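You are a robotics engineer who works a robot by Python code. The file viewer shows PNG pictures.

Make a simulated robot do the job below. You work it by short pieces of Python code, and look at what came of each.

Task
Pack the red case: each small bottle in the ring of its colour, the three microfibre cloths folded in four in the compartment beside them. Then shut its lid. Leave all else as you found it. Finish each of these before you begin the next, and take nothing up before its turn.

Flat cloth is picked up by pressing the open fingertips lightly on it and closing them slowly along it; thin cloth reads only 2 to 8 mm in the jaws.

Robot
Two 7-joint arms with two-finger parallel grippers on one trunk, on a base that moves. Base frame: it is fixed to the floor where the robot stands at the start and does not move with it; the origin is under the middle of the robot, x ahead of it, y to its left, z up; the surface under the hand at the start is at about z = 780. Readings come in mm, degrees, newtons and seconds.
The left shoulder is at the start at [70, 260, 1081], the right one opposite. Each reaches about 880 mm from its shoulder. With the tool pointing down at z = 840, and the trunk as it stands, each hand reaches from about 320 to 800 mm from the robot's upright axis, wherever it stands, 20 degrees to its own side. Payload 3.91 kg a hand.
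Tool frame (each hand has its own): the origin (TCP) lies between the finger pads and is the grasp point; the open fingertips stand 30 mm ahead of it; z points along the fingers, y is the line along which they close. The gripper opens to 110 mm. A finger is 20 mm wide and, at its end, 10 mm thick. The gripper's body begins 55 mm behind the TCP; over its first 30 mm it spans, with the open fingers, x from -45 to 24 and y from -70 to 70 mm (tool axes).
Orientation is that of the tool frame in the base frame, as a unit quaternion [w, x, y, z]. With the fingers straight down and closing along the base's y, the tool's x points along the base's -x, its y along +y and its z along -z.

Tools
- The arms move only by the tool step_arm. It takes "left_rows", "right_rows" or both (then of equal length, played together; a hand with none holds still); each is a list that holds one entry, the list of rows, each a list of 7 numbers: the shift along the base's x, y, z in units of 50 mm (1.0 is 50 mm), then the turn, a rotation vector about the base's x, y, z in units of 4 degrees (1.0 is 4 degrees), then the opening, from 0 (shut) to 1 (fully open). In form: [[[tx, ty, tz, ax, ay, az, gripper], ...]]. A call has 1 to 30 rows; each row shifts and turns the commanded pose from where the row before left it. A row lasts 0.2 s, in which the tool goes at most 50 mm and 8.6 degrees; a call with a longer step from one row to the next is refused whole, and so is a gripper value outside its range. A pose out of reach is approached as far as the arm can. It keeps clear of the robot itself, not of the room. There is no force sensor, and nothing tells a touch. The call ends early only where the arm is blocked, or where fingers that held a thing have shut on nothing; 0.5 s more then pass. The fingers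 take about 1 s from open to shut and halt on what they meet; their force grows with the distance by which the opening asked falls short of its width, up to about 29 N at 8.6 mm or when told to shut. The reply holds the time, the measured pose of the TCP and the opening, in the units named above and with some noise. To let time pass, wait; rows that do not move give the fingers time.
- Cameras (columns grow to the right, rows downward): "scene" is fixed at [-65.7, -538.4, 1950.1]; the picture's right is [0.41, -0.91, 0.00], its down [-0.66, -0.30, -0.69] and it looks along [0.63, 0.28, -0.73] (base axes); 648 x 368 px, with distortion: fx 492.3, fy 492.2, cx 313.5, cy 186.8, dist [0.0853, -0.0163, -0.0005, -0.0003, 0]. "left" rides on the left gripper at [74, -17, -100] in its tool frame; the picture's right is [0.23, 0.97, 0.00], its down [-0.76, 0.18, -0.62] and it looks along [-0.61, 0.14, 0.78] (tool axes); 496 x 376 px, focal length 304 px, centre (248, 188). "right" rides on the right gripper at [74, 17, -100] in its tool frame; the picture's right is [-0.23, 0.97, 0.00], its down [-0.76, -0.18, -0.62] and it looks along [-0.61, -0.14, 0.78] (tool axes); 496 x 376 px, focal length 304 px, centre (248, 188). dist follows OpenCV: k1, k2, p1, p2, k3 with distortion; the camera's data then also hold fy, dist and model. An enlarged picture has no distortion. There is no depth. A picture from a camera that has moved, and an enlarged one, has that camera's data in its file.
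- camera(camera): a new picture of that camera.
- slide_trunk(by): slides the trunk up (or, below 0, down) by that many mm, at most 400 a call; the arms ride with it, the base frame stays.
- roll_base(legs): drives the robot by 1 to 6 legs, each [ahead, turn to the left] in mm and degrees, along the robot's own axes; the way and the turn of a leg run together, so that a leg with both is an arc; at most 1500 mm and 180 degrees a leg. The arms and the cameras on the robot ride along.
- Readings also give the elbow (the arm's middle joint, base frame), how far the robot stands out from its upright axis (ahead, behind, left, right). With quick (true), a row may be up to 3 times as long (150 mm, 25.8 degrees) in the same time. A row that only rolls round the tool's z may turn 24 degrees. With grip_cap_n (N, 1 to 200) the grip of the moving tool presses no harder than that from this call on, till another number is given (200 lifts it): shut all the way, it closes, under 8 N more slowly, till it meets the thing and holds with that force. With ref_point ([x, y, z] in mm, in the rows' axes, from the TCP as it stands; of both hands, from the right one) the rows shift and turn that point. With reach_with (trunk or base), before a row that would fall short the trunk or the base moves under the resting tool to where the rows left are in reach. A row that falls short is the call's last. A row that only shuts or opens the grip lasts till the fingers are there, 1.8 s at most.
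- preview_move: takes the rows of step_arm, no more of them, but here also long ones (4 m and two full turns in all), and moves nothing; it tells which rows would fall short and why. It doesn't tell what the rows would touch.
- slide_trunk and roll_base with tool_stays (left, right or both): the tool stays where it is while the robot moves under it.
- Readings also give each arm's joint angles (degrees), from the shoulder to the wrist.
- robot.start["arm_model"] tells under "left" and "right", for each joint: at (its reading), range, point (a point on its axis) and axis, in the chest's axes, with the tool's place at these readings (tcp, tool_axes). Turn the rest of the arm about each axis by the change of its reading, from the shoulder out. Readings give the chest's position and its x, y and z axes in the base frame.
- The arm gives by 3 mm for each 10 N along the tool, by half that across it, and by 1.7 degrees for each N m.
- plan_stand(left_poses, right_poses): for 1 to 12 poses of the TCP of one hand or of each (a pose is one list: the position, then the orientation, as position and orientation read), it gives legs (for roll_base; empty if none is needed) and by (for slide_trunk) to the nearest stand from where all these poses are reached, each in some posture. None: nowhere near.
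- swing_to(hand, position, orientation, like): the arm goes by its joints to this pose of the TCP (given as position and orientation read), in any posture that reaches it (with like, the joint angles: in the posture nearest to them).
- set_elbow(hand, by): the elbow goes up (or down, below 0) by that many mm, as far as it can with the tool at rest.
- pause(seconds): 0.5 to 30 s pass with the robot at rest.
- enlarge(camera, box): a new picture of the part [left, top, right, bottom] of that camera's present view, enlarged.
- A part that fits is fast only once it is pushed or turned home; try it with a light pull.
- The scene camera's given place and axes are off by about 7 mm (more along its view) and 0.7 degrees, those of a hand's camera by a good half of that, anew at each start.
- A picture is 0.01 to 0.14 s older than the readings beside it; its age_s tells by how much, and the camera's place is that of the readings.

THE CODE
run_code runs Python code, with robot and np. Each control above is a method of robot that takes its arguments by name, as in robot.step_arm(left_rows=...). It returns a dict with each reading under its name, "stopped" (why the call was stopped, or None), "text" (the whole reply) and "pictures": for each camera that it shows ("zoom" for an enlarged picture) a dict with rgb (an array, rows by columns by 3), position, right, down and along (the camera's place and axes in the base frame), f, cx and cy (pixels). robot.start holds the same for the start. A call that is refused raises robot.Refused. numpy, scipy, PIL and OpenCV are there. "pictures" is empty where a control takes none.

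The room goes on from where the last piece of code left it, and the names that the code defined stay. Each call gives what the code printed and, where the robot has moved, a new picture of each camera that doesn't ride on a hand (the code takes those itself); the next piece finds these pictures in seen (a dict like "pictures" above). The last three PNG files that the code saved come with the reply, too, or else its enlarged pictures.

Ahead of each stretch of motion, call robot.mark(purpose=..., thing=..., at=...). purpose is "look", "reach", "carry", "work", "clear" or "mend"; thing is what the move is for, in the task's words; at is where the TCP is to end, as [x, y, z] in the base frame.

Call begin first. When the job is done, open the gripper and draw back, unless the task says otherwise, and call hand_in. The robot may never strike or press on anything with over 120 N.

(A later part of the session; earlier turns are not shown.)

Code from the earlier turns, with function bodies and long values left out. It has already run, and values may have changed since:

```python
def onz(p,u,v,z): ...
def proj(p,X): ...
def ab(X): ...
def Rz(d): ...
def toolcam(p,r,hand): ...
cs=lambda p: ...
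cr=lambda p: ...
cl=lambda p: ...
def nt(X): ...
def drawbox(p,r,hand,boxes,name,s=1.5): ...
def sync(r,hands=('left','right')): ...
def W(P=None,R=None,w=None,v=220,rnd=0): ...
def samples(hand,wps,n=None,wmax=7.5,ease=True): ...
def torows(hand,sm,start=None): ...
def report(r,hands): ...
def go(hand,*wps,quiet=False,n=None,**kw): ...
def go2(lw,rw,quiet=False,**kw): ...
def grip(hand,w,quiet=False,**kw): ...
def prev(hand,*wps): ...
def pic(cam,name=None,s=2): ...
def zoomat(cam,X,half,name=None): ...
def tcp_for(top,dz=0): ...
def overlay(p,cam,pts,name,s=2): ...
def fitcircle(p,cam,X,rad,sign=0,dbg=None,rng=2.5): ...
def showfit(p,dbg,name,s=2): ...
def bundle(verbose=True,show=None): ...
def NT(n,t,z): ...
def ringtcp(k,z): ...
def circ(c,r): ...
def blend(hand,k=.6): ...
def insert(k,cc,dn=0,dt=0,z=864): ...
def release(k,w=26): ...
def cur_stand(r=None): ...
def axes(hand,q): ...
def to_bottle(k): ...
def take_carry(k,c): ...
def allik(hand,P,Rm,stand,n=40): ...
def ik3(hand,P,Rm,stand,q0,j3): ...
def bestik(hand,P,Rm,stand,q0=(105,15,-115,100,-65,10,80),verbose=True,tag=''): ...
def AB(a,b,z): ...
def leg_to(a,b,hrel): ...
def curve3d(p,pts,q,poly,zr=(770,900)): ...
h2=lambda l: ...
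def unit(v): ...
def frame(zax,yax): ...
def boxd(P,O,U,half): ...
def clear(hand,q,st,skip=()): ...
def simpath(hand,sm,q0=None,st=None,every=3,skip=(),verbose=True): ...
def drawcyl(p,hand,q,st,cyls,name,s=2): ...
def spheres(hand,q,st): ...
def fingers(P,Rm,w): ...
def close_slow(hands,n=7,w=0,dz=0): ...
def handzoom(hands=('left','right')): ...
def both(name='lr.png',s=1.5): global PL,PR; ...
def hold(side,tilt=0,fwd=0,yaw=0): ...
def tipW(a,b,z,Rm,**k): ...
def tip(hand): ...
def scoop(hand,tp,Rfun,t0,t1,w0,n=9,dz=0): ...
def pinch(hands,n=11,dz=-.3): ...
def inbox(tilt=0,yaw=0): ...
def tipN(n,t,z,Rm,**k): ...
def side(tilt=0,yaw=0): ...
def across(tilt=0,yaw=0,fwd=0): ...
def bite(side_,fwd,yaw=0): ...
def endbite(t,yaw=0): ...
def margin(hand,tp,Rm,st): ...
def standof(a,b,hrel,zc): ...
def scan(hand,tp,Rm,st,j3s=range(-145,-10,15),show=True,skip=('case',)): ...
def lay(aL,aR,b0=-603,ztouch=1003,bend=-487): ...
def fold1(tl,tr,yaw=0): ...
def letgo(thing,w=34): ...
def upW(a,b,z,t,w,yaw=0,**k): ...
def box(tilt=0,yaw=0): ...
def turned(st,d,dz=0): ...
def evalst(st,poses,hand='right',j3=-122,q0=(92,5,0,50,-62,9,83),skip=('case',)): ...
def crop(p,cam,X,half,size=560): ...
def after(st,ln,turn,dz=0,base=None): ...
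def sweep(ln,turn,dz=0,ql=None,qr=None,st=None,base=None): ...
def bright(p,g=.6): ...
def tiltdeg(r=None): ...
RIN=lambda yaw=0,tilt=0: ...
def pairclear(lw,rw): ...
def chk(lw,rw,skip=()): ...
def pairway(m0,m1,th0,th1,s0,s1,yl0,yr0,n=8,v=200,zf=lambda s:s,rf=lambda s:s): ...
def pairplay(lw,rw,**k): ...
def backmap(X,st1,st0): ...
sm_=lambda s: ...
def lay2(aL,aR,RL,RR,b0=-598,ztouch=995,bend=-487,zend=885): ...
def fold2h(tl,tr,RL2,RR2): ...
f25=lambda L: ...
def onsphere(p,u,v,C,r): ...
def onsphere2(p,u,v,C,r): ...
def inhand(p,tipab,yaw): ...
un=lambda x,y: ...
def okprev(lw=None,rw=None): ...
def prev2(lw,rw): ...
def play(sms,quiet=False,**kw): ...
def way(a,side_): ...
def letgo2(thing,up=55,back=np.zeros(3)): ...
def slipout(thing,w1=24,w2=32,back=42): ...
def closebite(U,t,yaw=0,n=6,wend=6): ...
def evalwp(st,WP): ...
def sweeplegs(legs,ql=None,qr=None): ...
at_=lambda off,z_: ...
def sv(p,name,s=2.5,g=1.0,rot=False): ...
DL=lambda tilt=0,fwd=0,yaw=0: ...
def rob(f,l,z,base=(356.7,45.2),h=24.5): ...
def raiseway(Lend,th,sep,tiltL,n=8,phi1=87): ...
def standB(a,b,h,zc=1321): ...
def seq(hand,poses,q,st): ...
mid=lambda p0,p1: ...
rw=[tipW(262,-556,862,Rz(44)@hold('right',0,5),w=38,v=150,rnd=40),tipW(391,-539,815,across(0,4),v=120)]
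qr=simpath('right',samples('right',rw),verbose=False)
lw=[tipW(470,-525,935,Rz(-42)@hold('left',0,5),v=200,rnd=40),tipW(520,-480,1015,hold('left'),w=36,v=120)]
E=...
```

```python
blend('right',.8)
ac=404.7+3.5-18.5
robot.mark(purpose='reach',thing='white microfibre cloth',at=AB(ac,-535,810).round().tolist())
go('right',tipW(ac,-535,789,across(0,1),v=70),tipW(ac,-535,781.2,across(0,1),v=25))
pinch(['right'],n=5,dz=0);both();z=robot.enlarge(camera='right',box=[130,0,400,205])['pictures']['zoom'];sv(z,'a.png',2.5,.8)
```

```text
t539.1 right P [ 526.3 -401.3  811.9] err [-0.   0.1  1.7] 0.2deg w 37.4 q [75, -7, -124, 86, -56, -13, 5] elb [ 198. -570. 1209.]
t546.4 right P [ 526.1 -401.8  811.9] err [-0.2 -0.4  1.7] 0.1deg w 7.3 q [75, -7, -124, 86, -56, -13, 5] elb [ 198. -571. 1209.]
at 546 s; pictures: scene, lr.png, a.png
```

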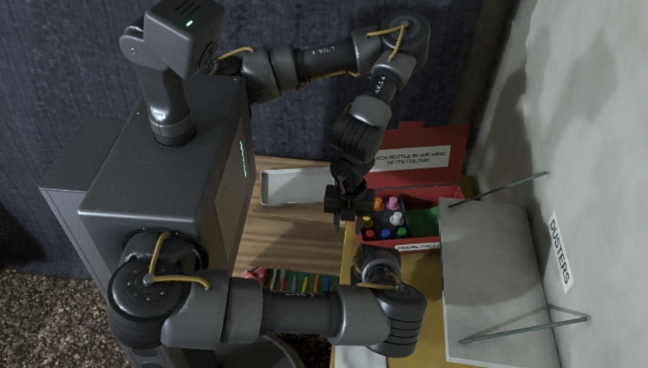

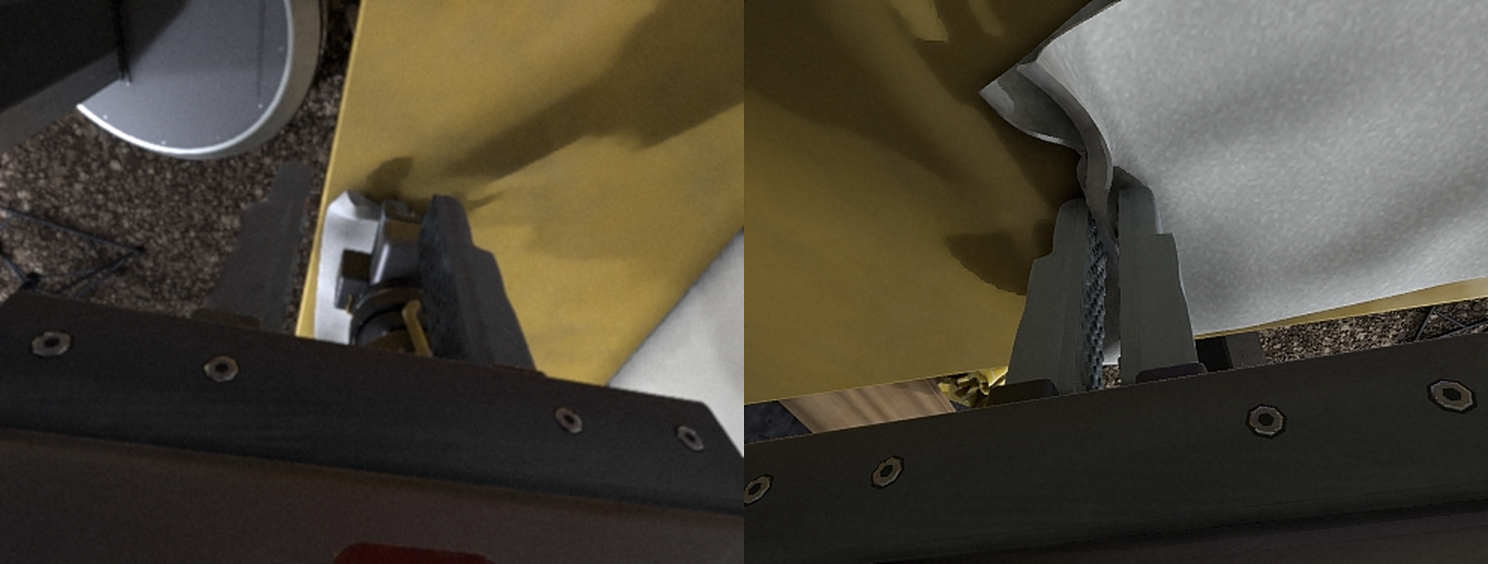

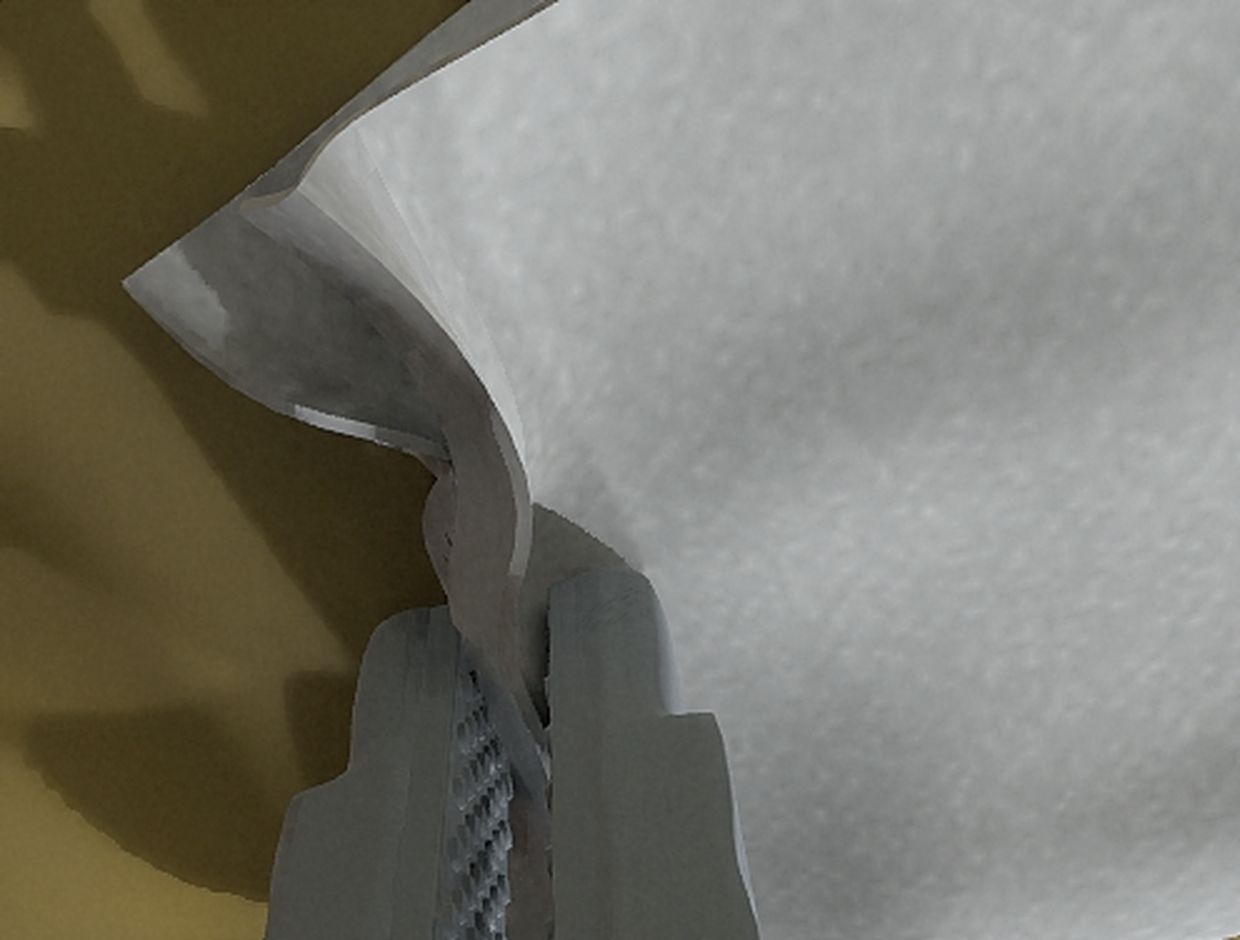

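```python
wps=[tipW(389,-535,790,across(0,1),v=18),tipW(378,-536,818,across(0,1.5),v=80,rnd=15),tipW(339,-540,853,across(4,2.5),v=110,rnd=25),tipW(287,-545,861,across(10,3.5),v=110,rnd=25),tipW(236,-551,839,across(20,4.5),v=100)]
simpath('right',samples('right',wps),skip=('table',))
if okprev(None,wps):
    robot.mark(purpose='work',thing='white microfibre cloth',at=AB(175,-555,818).round().tolist())
    go('right',*wps);both();sv(PR,'r.png',2.5,.9);ZL=zoomat('left',AB(245,-550,795),60);sv(ZL,'l.png',2.5,.7)
```

```text
right rows 14 end q [  80.   33. -123.  111.  -36.  -14.  -25.] elb [ -60. -547. 1247.] err 0.0 [(54, 'wallshelf', 'J5', 11), (64, 'rod2', 'J5', 11), (148, 'rod1', 'J5', 2), (213, 'wall', 'cam', 13)]
every row is in reach
t549.9 right P [ 373.9 -464.1  865.9] err [-0.4  0.1 -0.4] 0.3deg w 4.3 q [79, 34, -123, 111, -36, -14, -25] elb [ -62. -546. 1245.]
at 550 s; pictures: scene, lr.png, r.png, l.png
```

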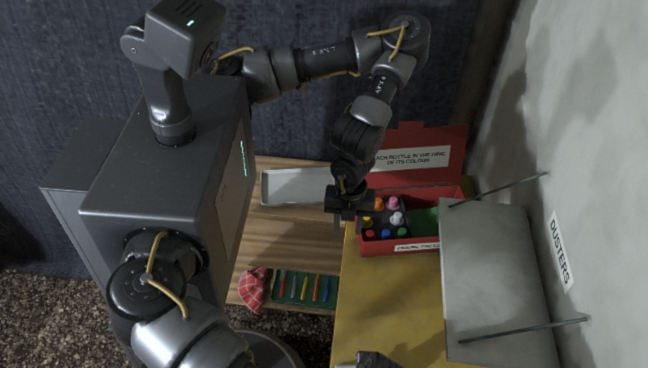

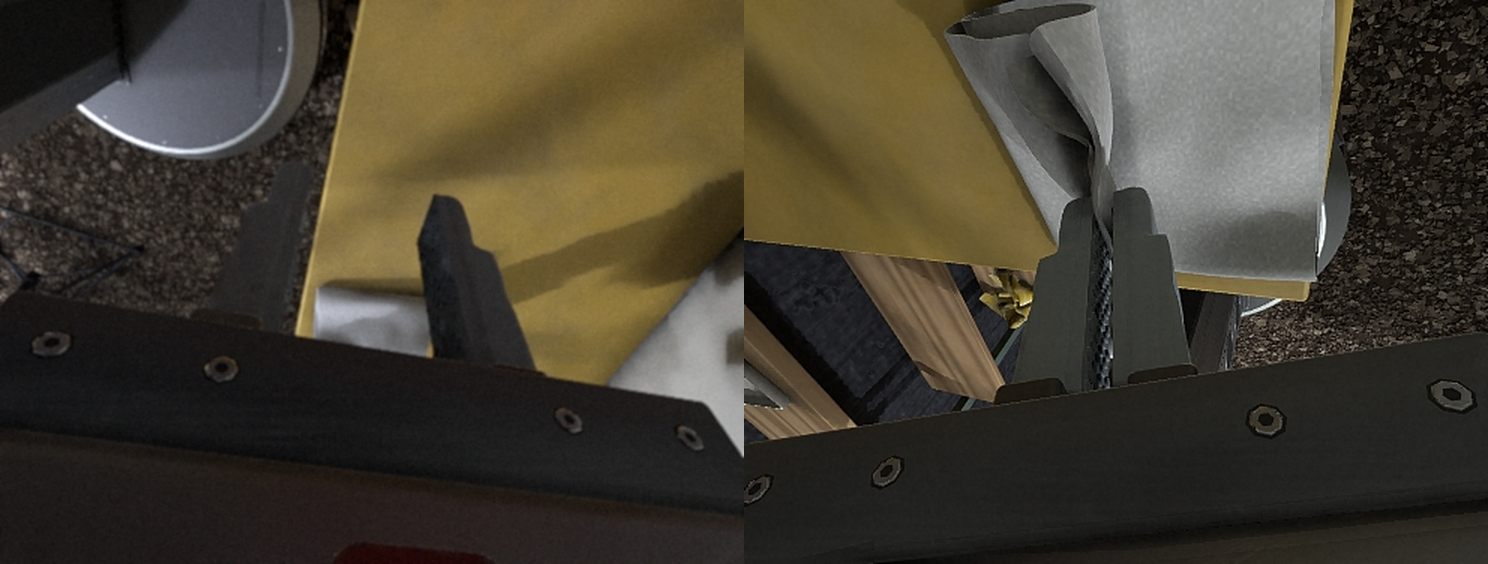

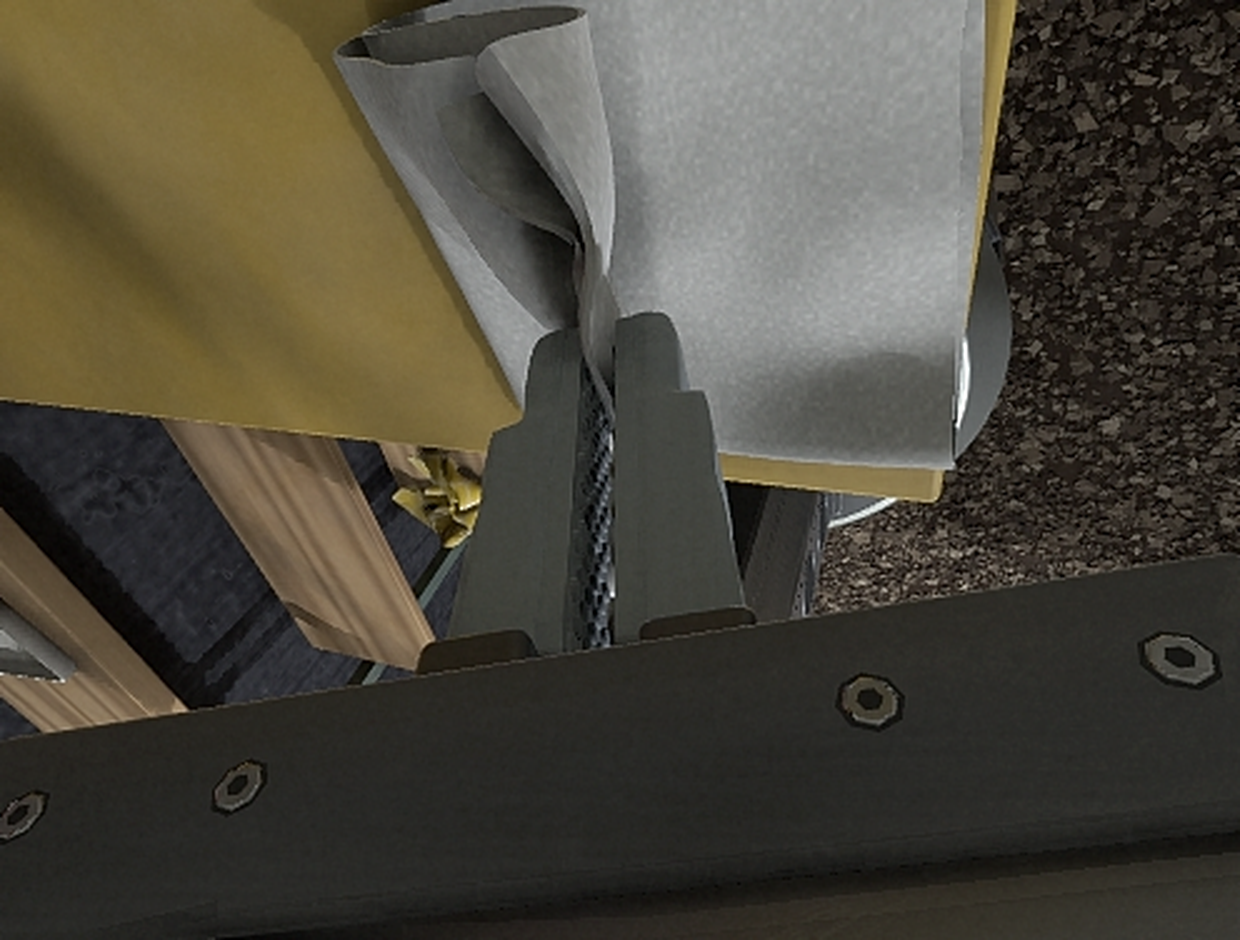

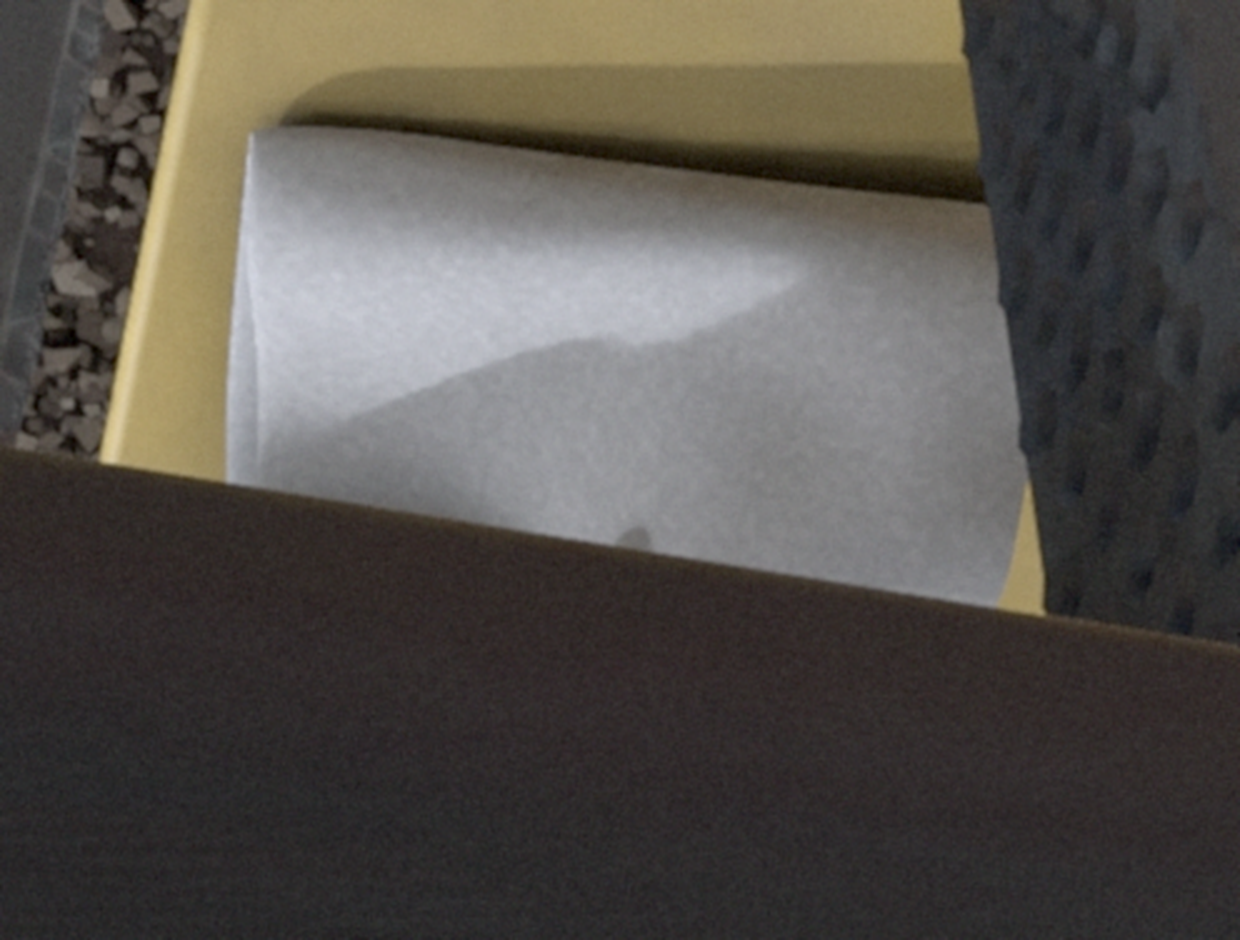

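```python
ZR=robot.enlarge(camera='right',box=[110,0,330,167])['pictures']['zoom'];sv(ZR,'r.png',2.5,.7)
for z_ in (782,786): print([ab(onz(cr(PR),x/2.5,y/2.5,z_)).round(1).tolist() for x,y in [(985,2),(980,180),(966,350),(955,468),(968,2),(960,180),(725,450)]])
for z_ in (790,805): print('spine',[ab(onz(cr(PR),x/2.5,y/2.5,z_)).round(1).tolist() for x,y in [(333,50),(420,210),(520,400)]],[ab(onz(cl(ZL),x/2.5,y/2.5,z_)).round(1).tolist() for x,y in [(250,132),(600,158),(985,205),(228,480),(1000,600)]])
```

```text
[[177.3, -594.9, 782.0], [174.0, -563.1, 782.0], [171.9, -523.0, 782.0], [170.3, -486.6, 782.0], [180.1, -595.2, 782.0], [177.8, -563.2, 782.0], [232.6, -485.4, 782.0]]
[[177.4, -595.7, 786.0], [174.2, -564.6, 786.0], [172.1, -525.5, 786.0], [170.5, -490.0, 786.0], [180.1, -596.0, 786.0], [177.9, -564.8, 786.0], [231.4, -488.8, 786.0]]
spine [[314.3, -600.9, 790.0], [305.2, -563.0, 790.0], [292.1, -504.2, 790.0]] [[295.7, -482.1, 790.0], [302.7, -533.3, 790.0], [307.1, -591.5, 790.0], [223.4, -490.3, 790.0], [224.8, -620.2, 790.0]]
spine [[301.9, -603.4, 805.0], [293.6, -569.0, 805.0], [281.8, -515.7, 805.0]] [[308.1, -481.5, 805.0], [314.8, -530.5, 805.0], [319.0, -586.3, 805.0], [238.8, -489.3, 805.0], [240.2, -613.7, 805.0]]
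at 550 s; pictures: r.png
```

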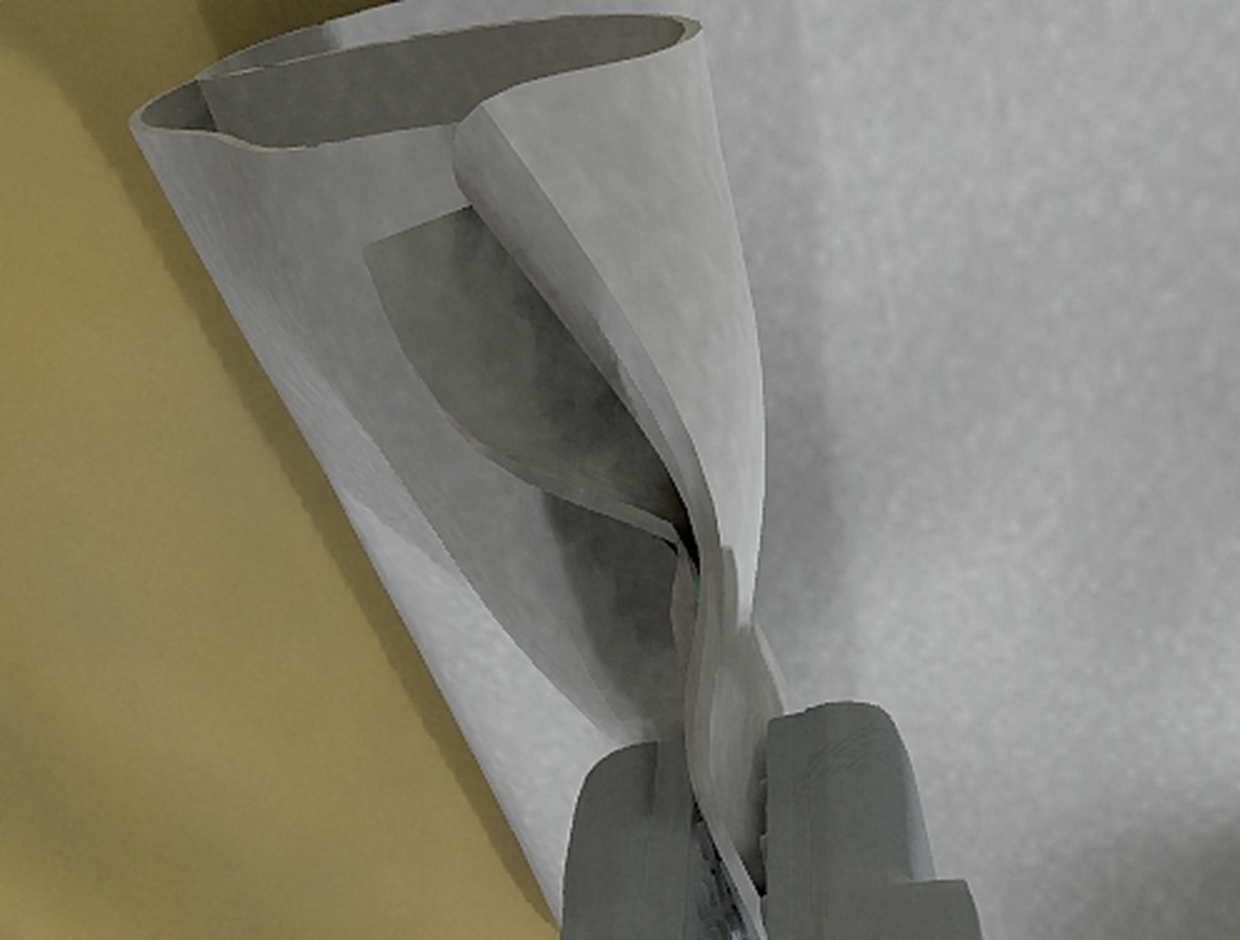

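```python
a0=174.5
wps=[tipW(a0+44,-551.5,816,endbite(34,4),v=70,rnd=10),tipW(a0+26,-552,799.5,endbite(48,4),v=60)]
simpath('right',samples('right',wps),skip=('table',))
if okprev(None,wps):
    go('right',*wps);both();sv(PR,'r.png',2.5,.9);ZL=zoomat('left',AB(245,-550,795),60);sv(ZL,'l.png',2.5,.7)
```

```text
right rows 7 end q [  64.   47. -121.   94.  -10.   17.  -50.] elb [-135. -470. 1186.] err 0.0 [(81, 'wallshelf', 'J5', 0), (95, 'rod2', 'J5', 0), (209, 'wall', 'cam', 6)]
every row is in reach
t551.9 right P [ 329.  -479.6  818.2] err [-0.7 -0.3 -0.7] 0.1deg w 4.0 q [64, 47, -121, 94, -10, 17, -50] elb [-136. -470. 1185.]
at 552 s; pictures: scene, lr.png, r.png, l.png
```

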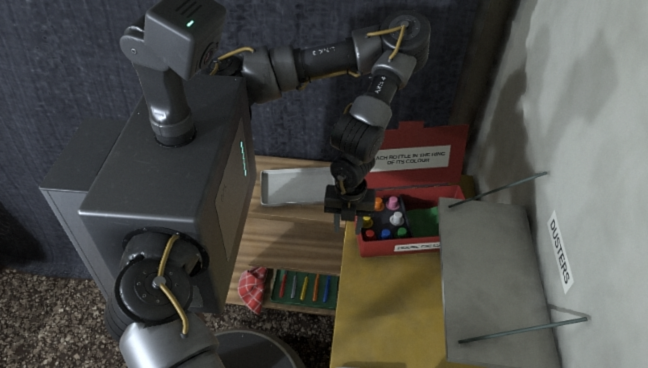

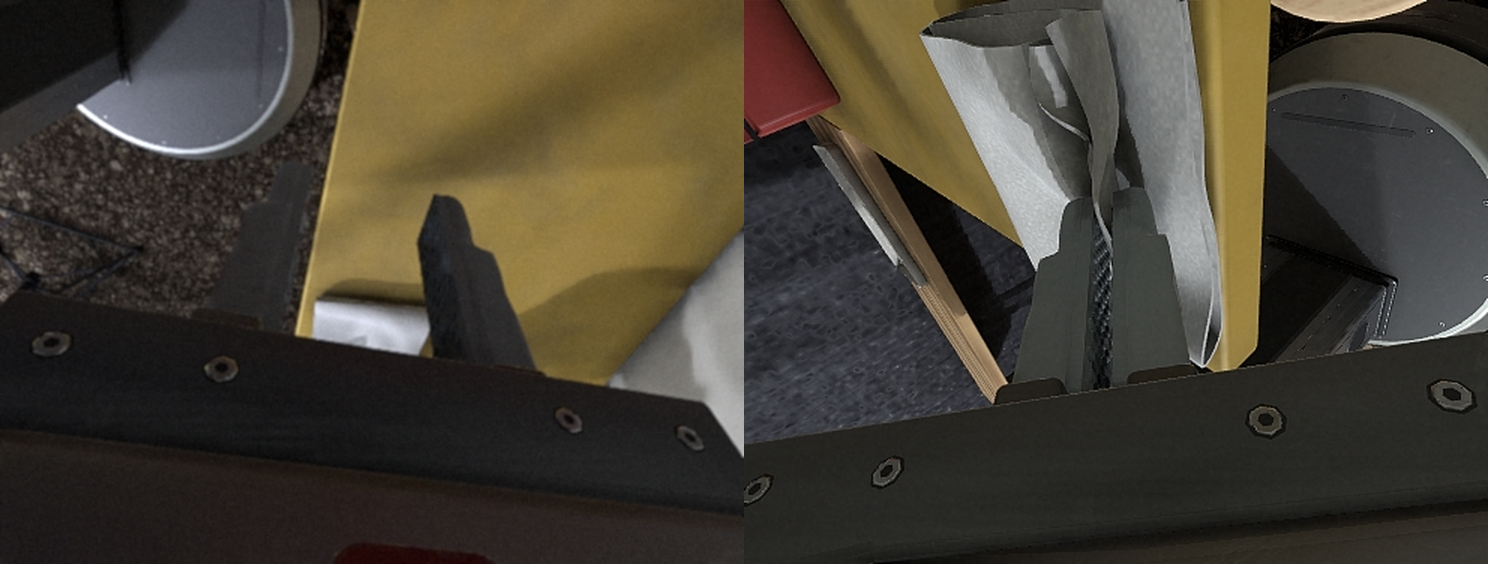

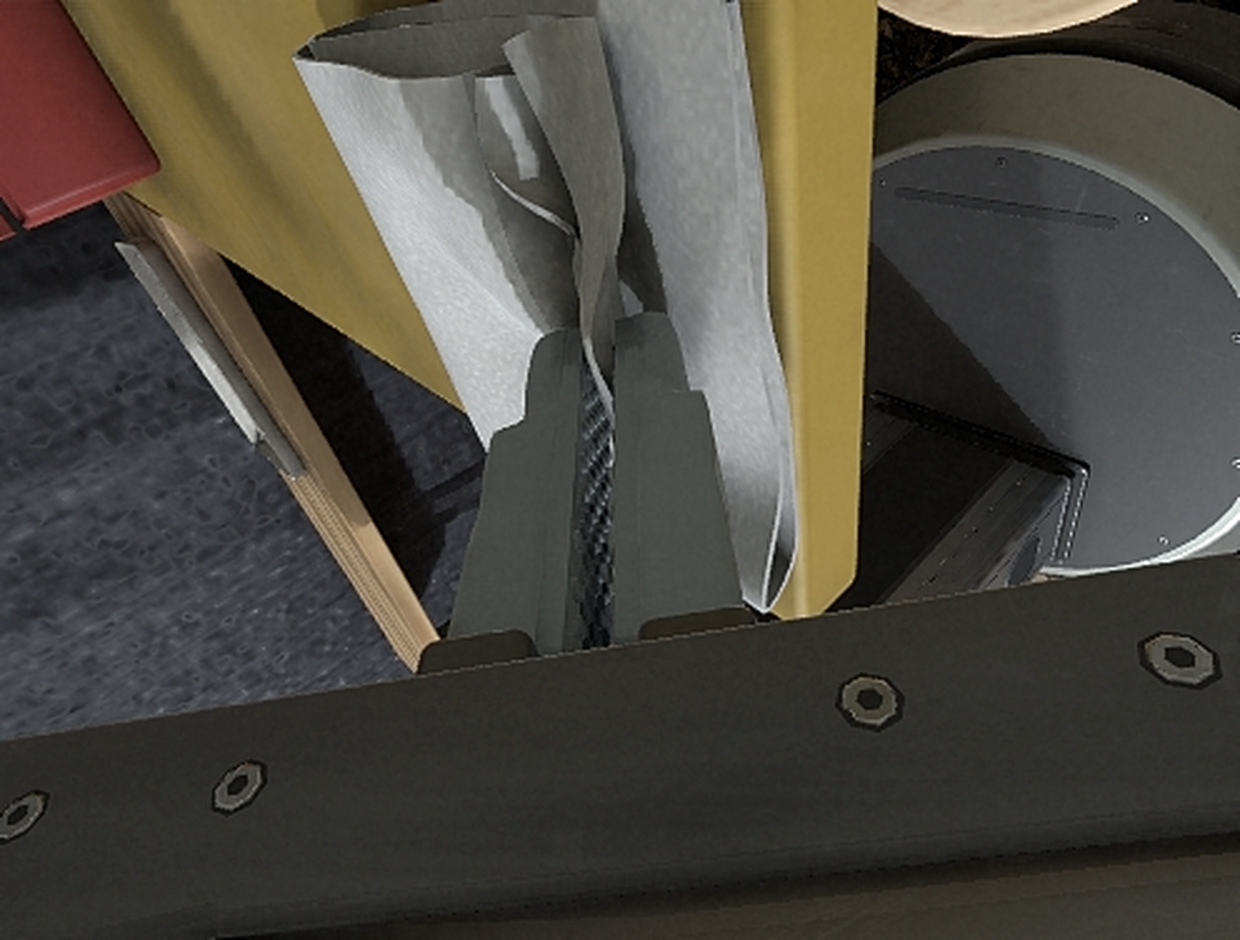

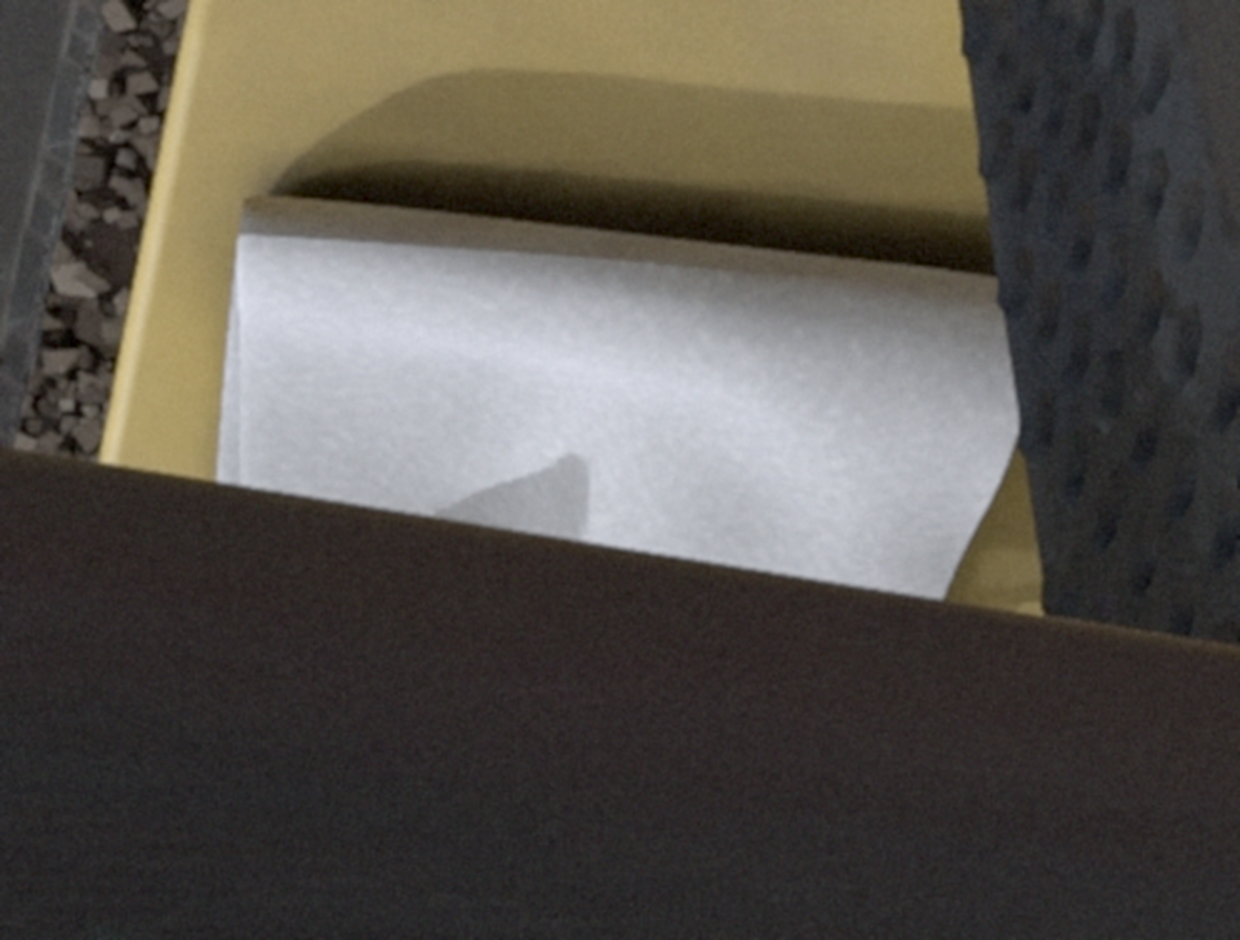

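```python
slipout('white microfibre cloth')
both();sv(PR,'r.png',2.5,.9);ZL=zoomat('left',AB(245,-550,795),60);sv(ZL,'l.png',2.5,.7)
```

```text
t554.5 right P [ 307.8 -487.9  855.5] err [-0.2 -0.4 -0.4] 0.1deg w 31.6 q [68, 52, -121, 99, -13, 18, -50] elb [-160. -457. 1215.]
at 554 s; pictures: scene, lr.png, r.png, l.png
```

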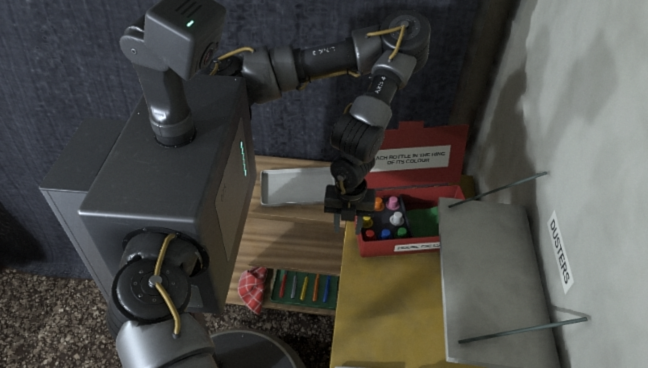

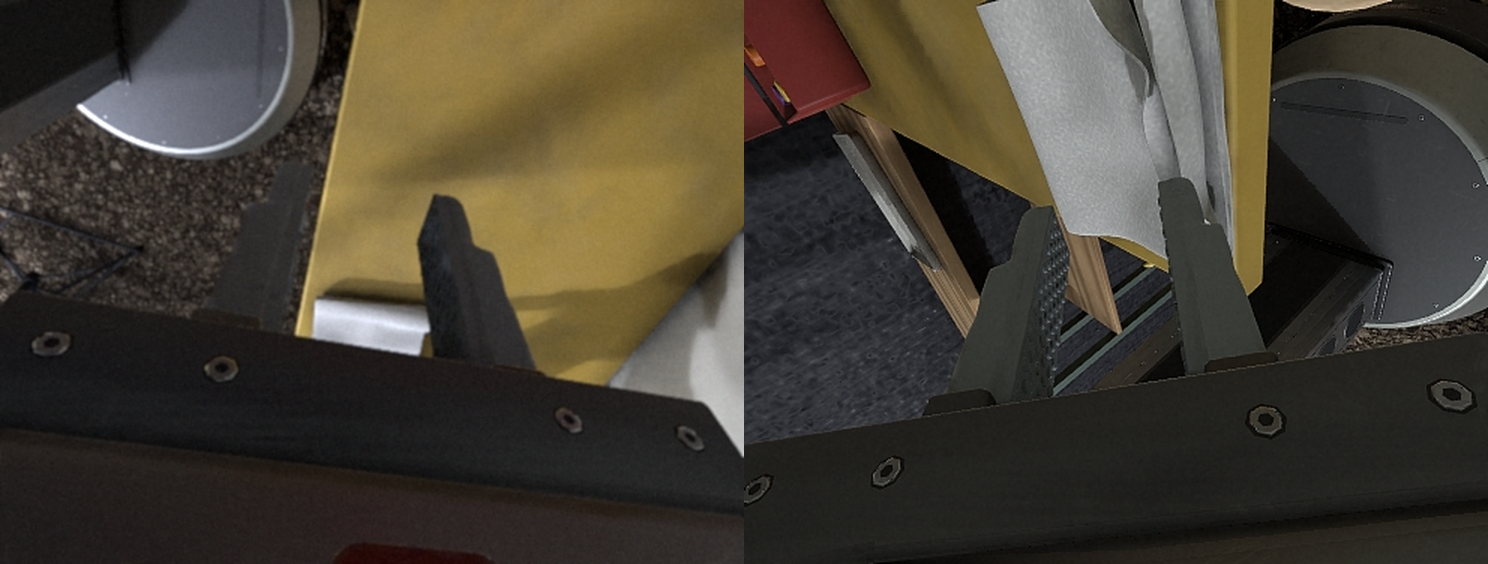

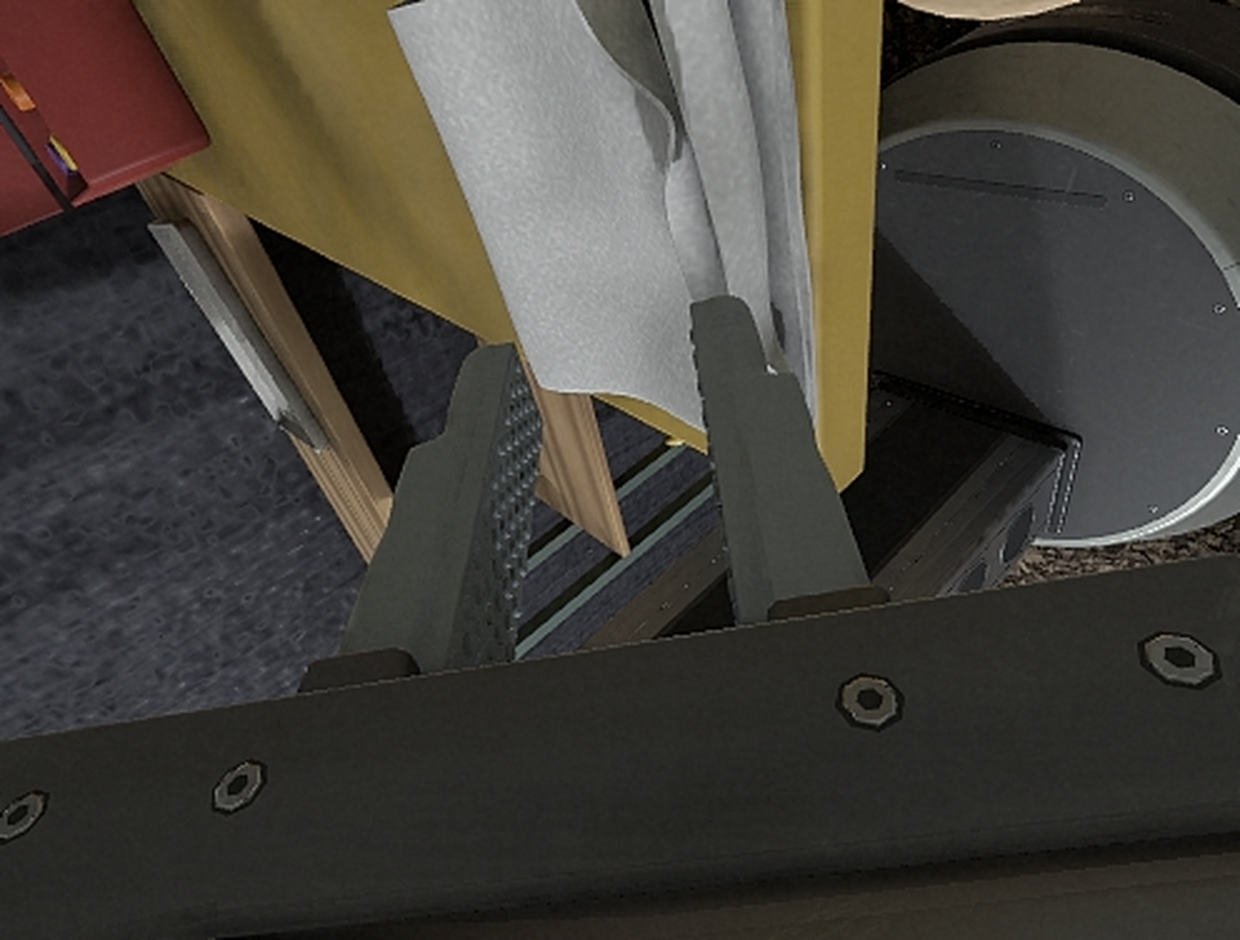

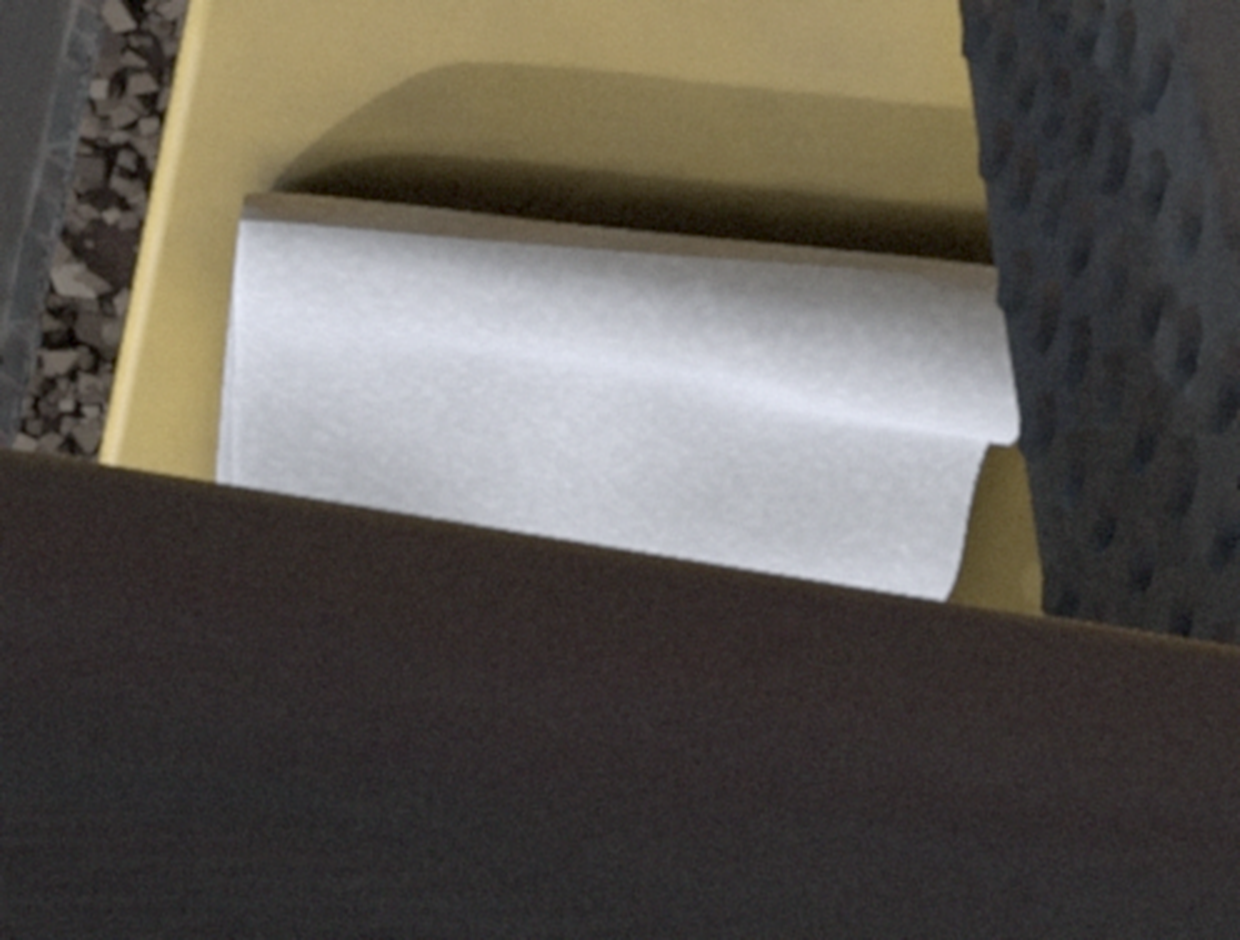

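```python
ZR=robot.enlarge(camera='right',box=[140,0,380,182])['pictures']['zoom'];sv(ZR,'r.png',2.5,1.1)
print(tip('right'))
q=cr(ZR)
for P_ in [(175,-550,782),(200,-550,786),(200,-550,810),(220,-550,790),(220,-550,810),(200,-600,786),(200,-600,815),(200,-500,786),(200,-500,810)]: print(P_,(proj(q,AB(*P_))[0]*2.5).round())
```

```text
[ 177.4 -553.6  836.5]
(175, -550, 782) [933. 548.]
(200, -550, 786) [735. 515.]
(200, -550, 810) [588. 609.]
(220, -550, 790) [594. 495.]
(220, -550, 810) [473. 567.]
(200, -600, 786) [678.  31.]
(200, -600, 815) [450. 130.]
(200, -500, 786) [775. 853.]
(200, -500, 810) [653. 948.]
at 554 s; pictures: r.png
```

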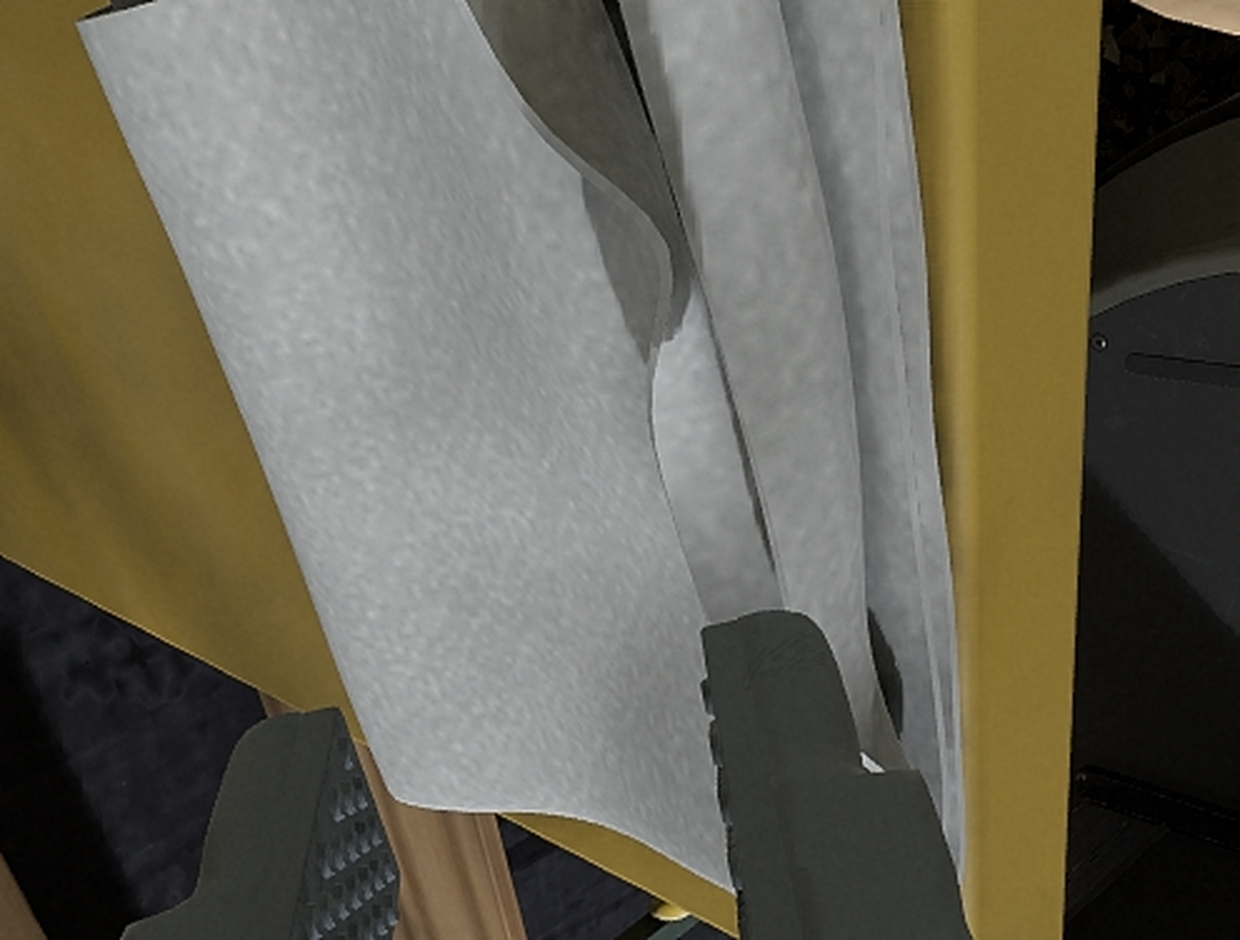

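```python
Z1=ZR
wps=[upW(224,-551,838,46,100,4,v=70)]
sm=samples('right',wps,5);print(np.array([ab(P+29*R_[:,2]+R_[:,1]*g*55) for P,R_,g in sm]).round()[:,[0,2]].tolist())
if okprev(None,wps):
    robot.mark(purpose='reach',thing='white microfibre cloth',at=np.round(upW(214,-552,785,46,90,4)['P']).tolist())
    go('right',*wps,n=5);both();ZR=robot.enlarge(camera='right',box=[70,0,350,212])['pictures']['zoom'];sv(ZR,'r.png',2.5,1.1)
```

```text
[[165.0, 817.0], [162.0, 802.0], [159.0, 788.0], [156.0, 773.0], [155.0, 766.0]]
every row is in reach
t555.9 right P [ 320.  -483.4  821.9] err [-0.   0.2 -0.3] 0.3deg w 99.8 q [66, 48, -123, 95, -11, 16, -50] elb [-139. -471. 1194.]
at 556 s; pictures: scene, lr.png, r.png
```

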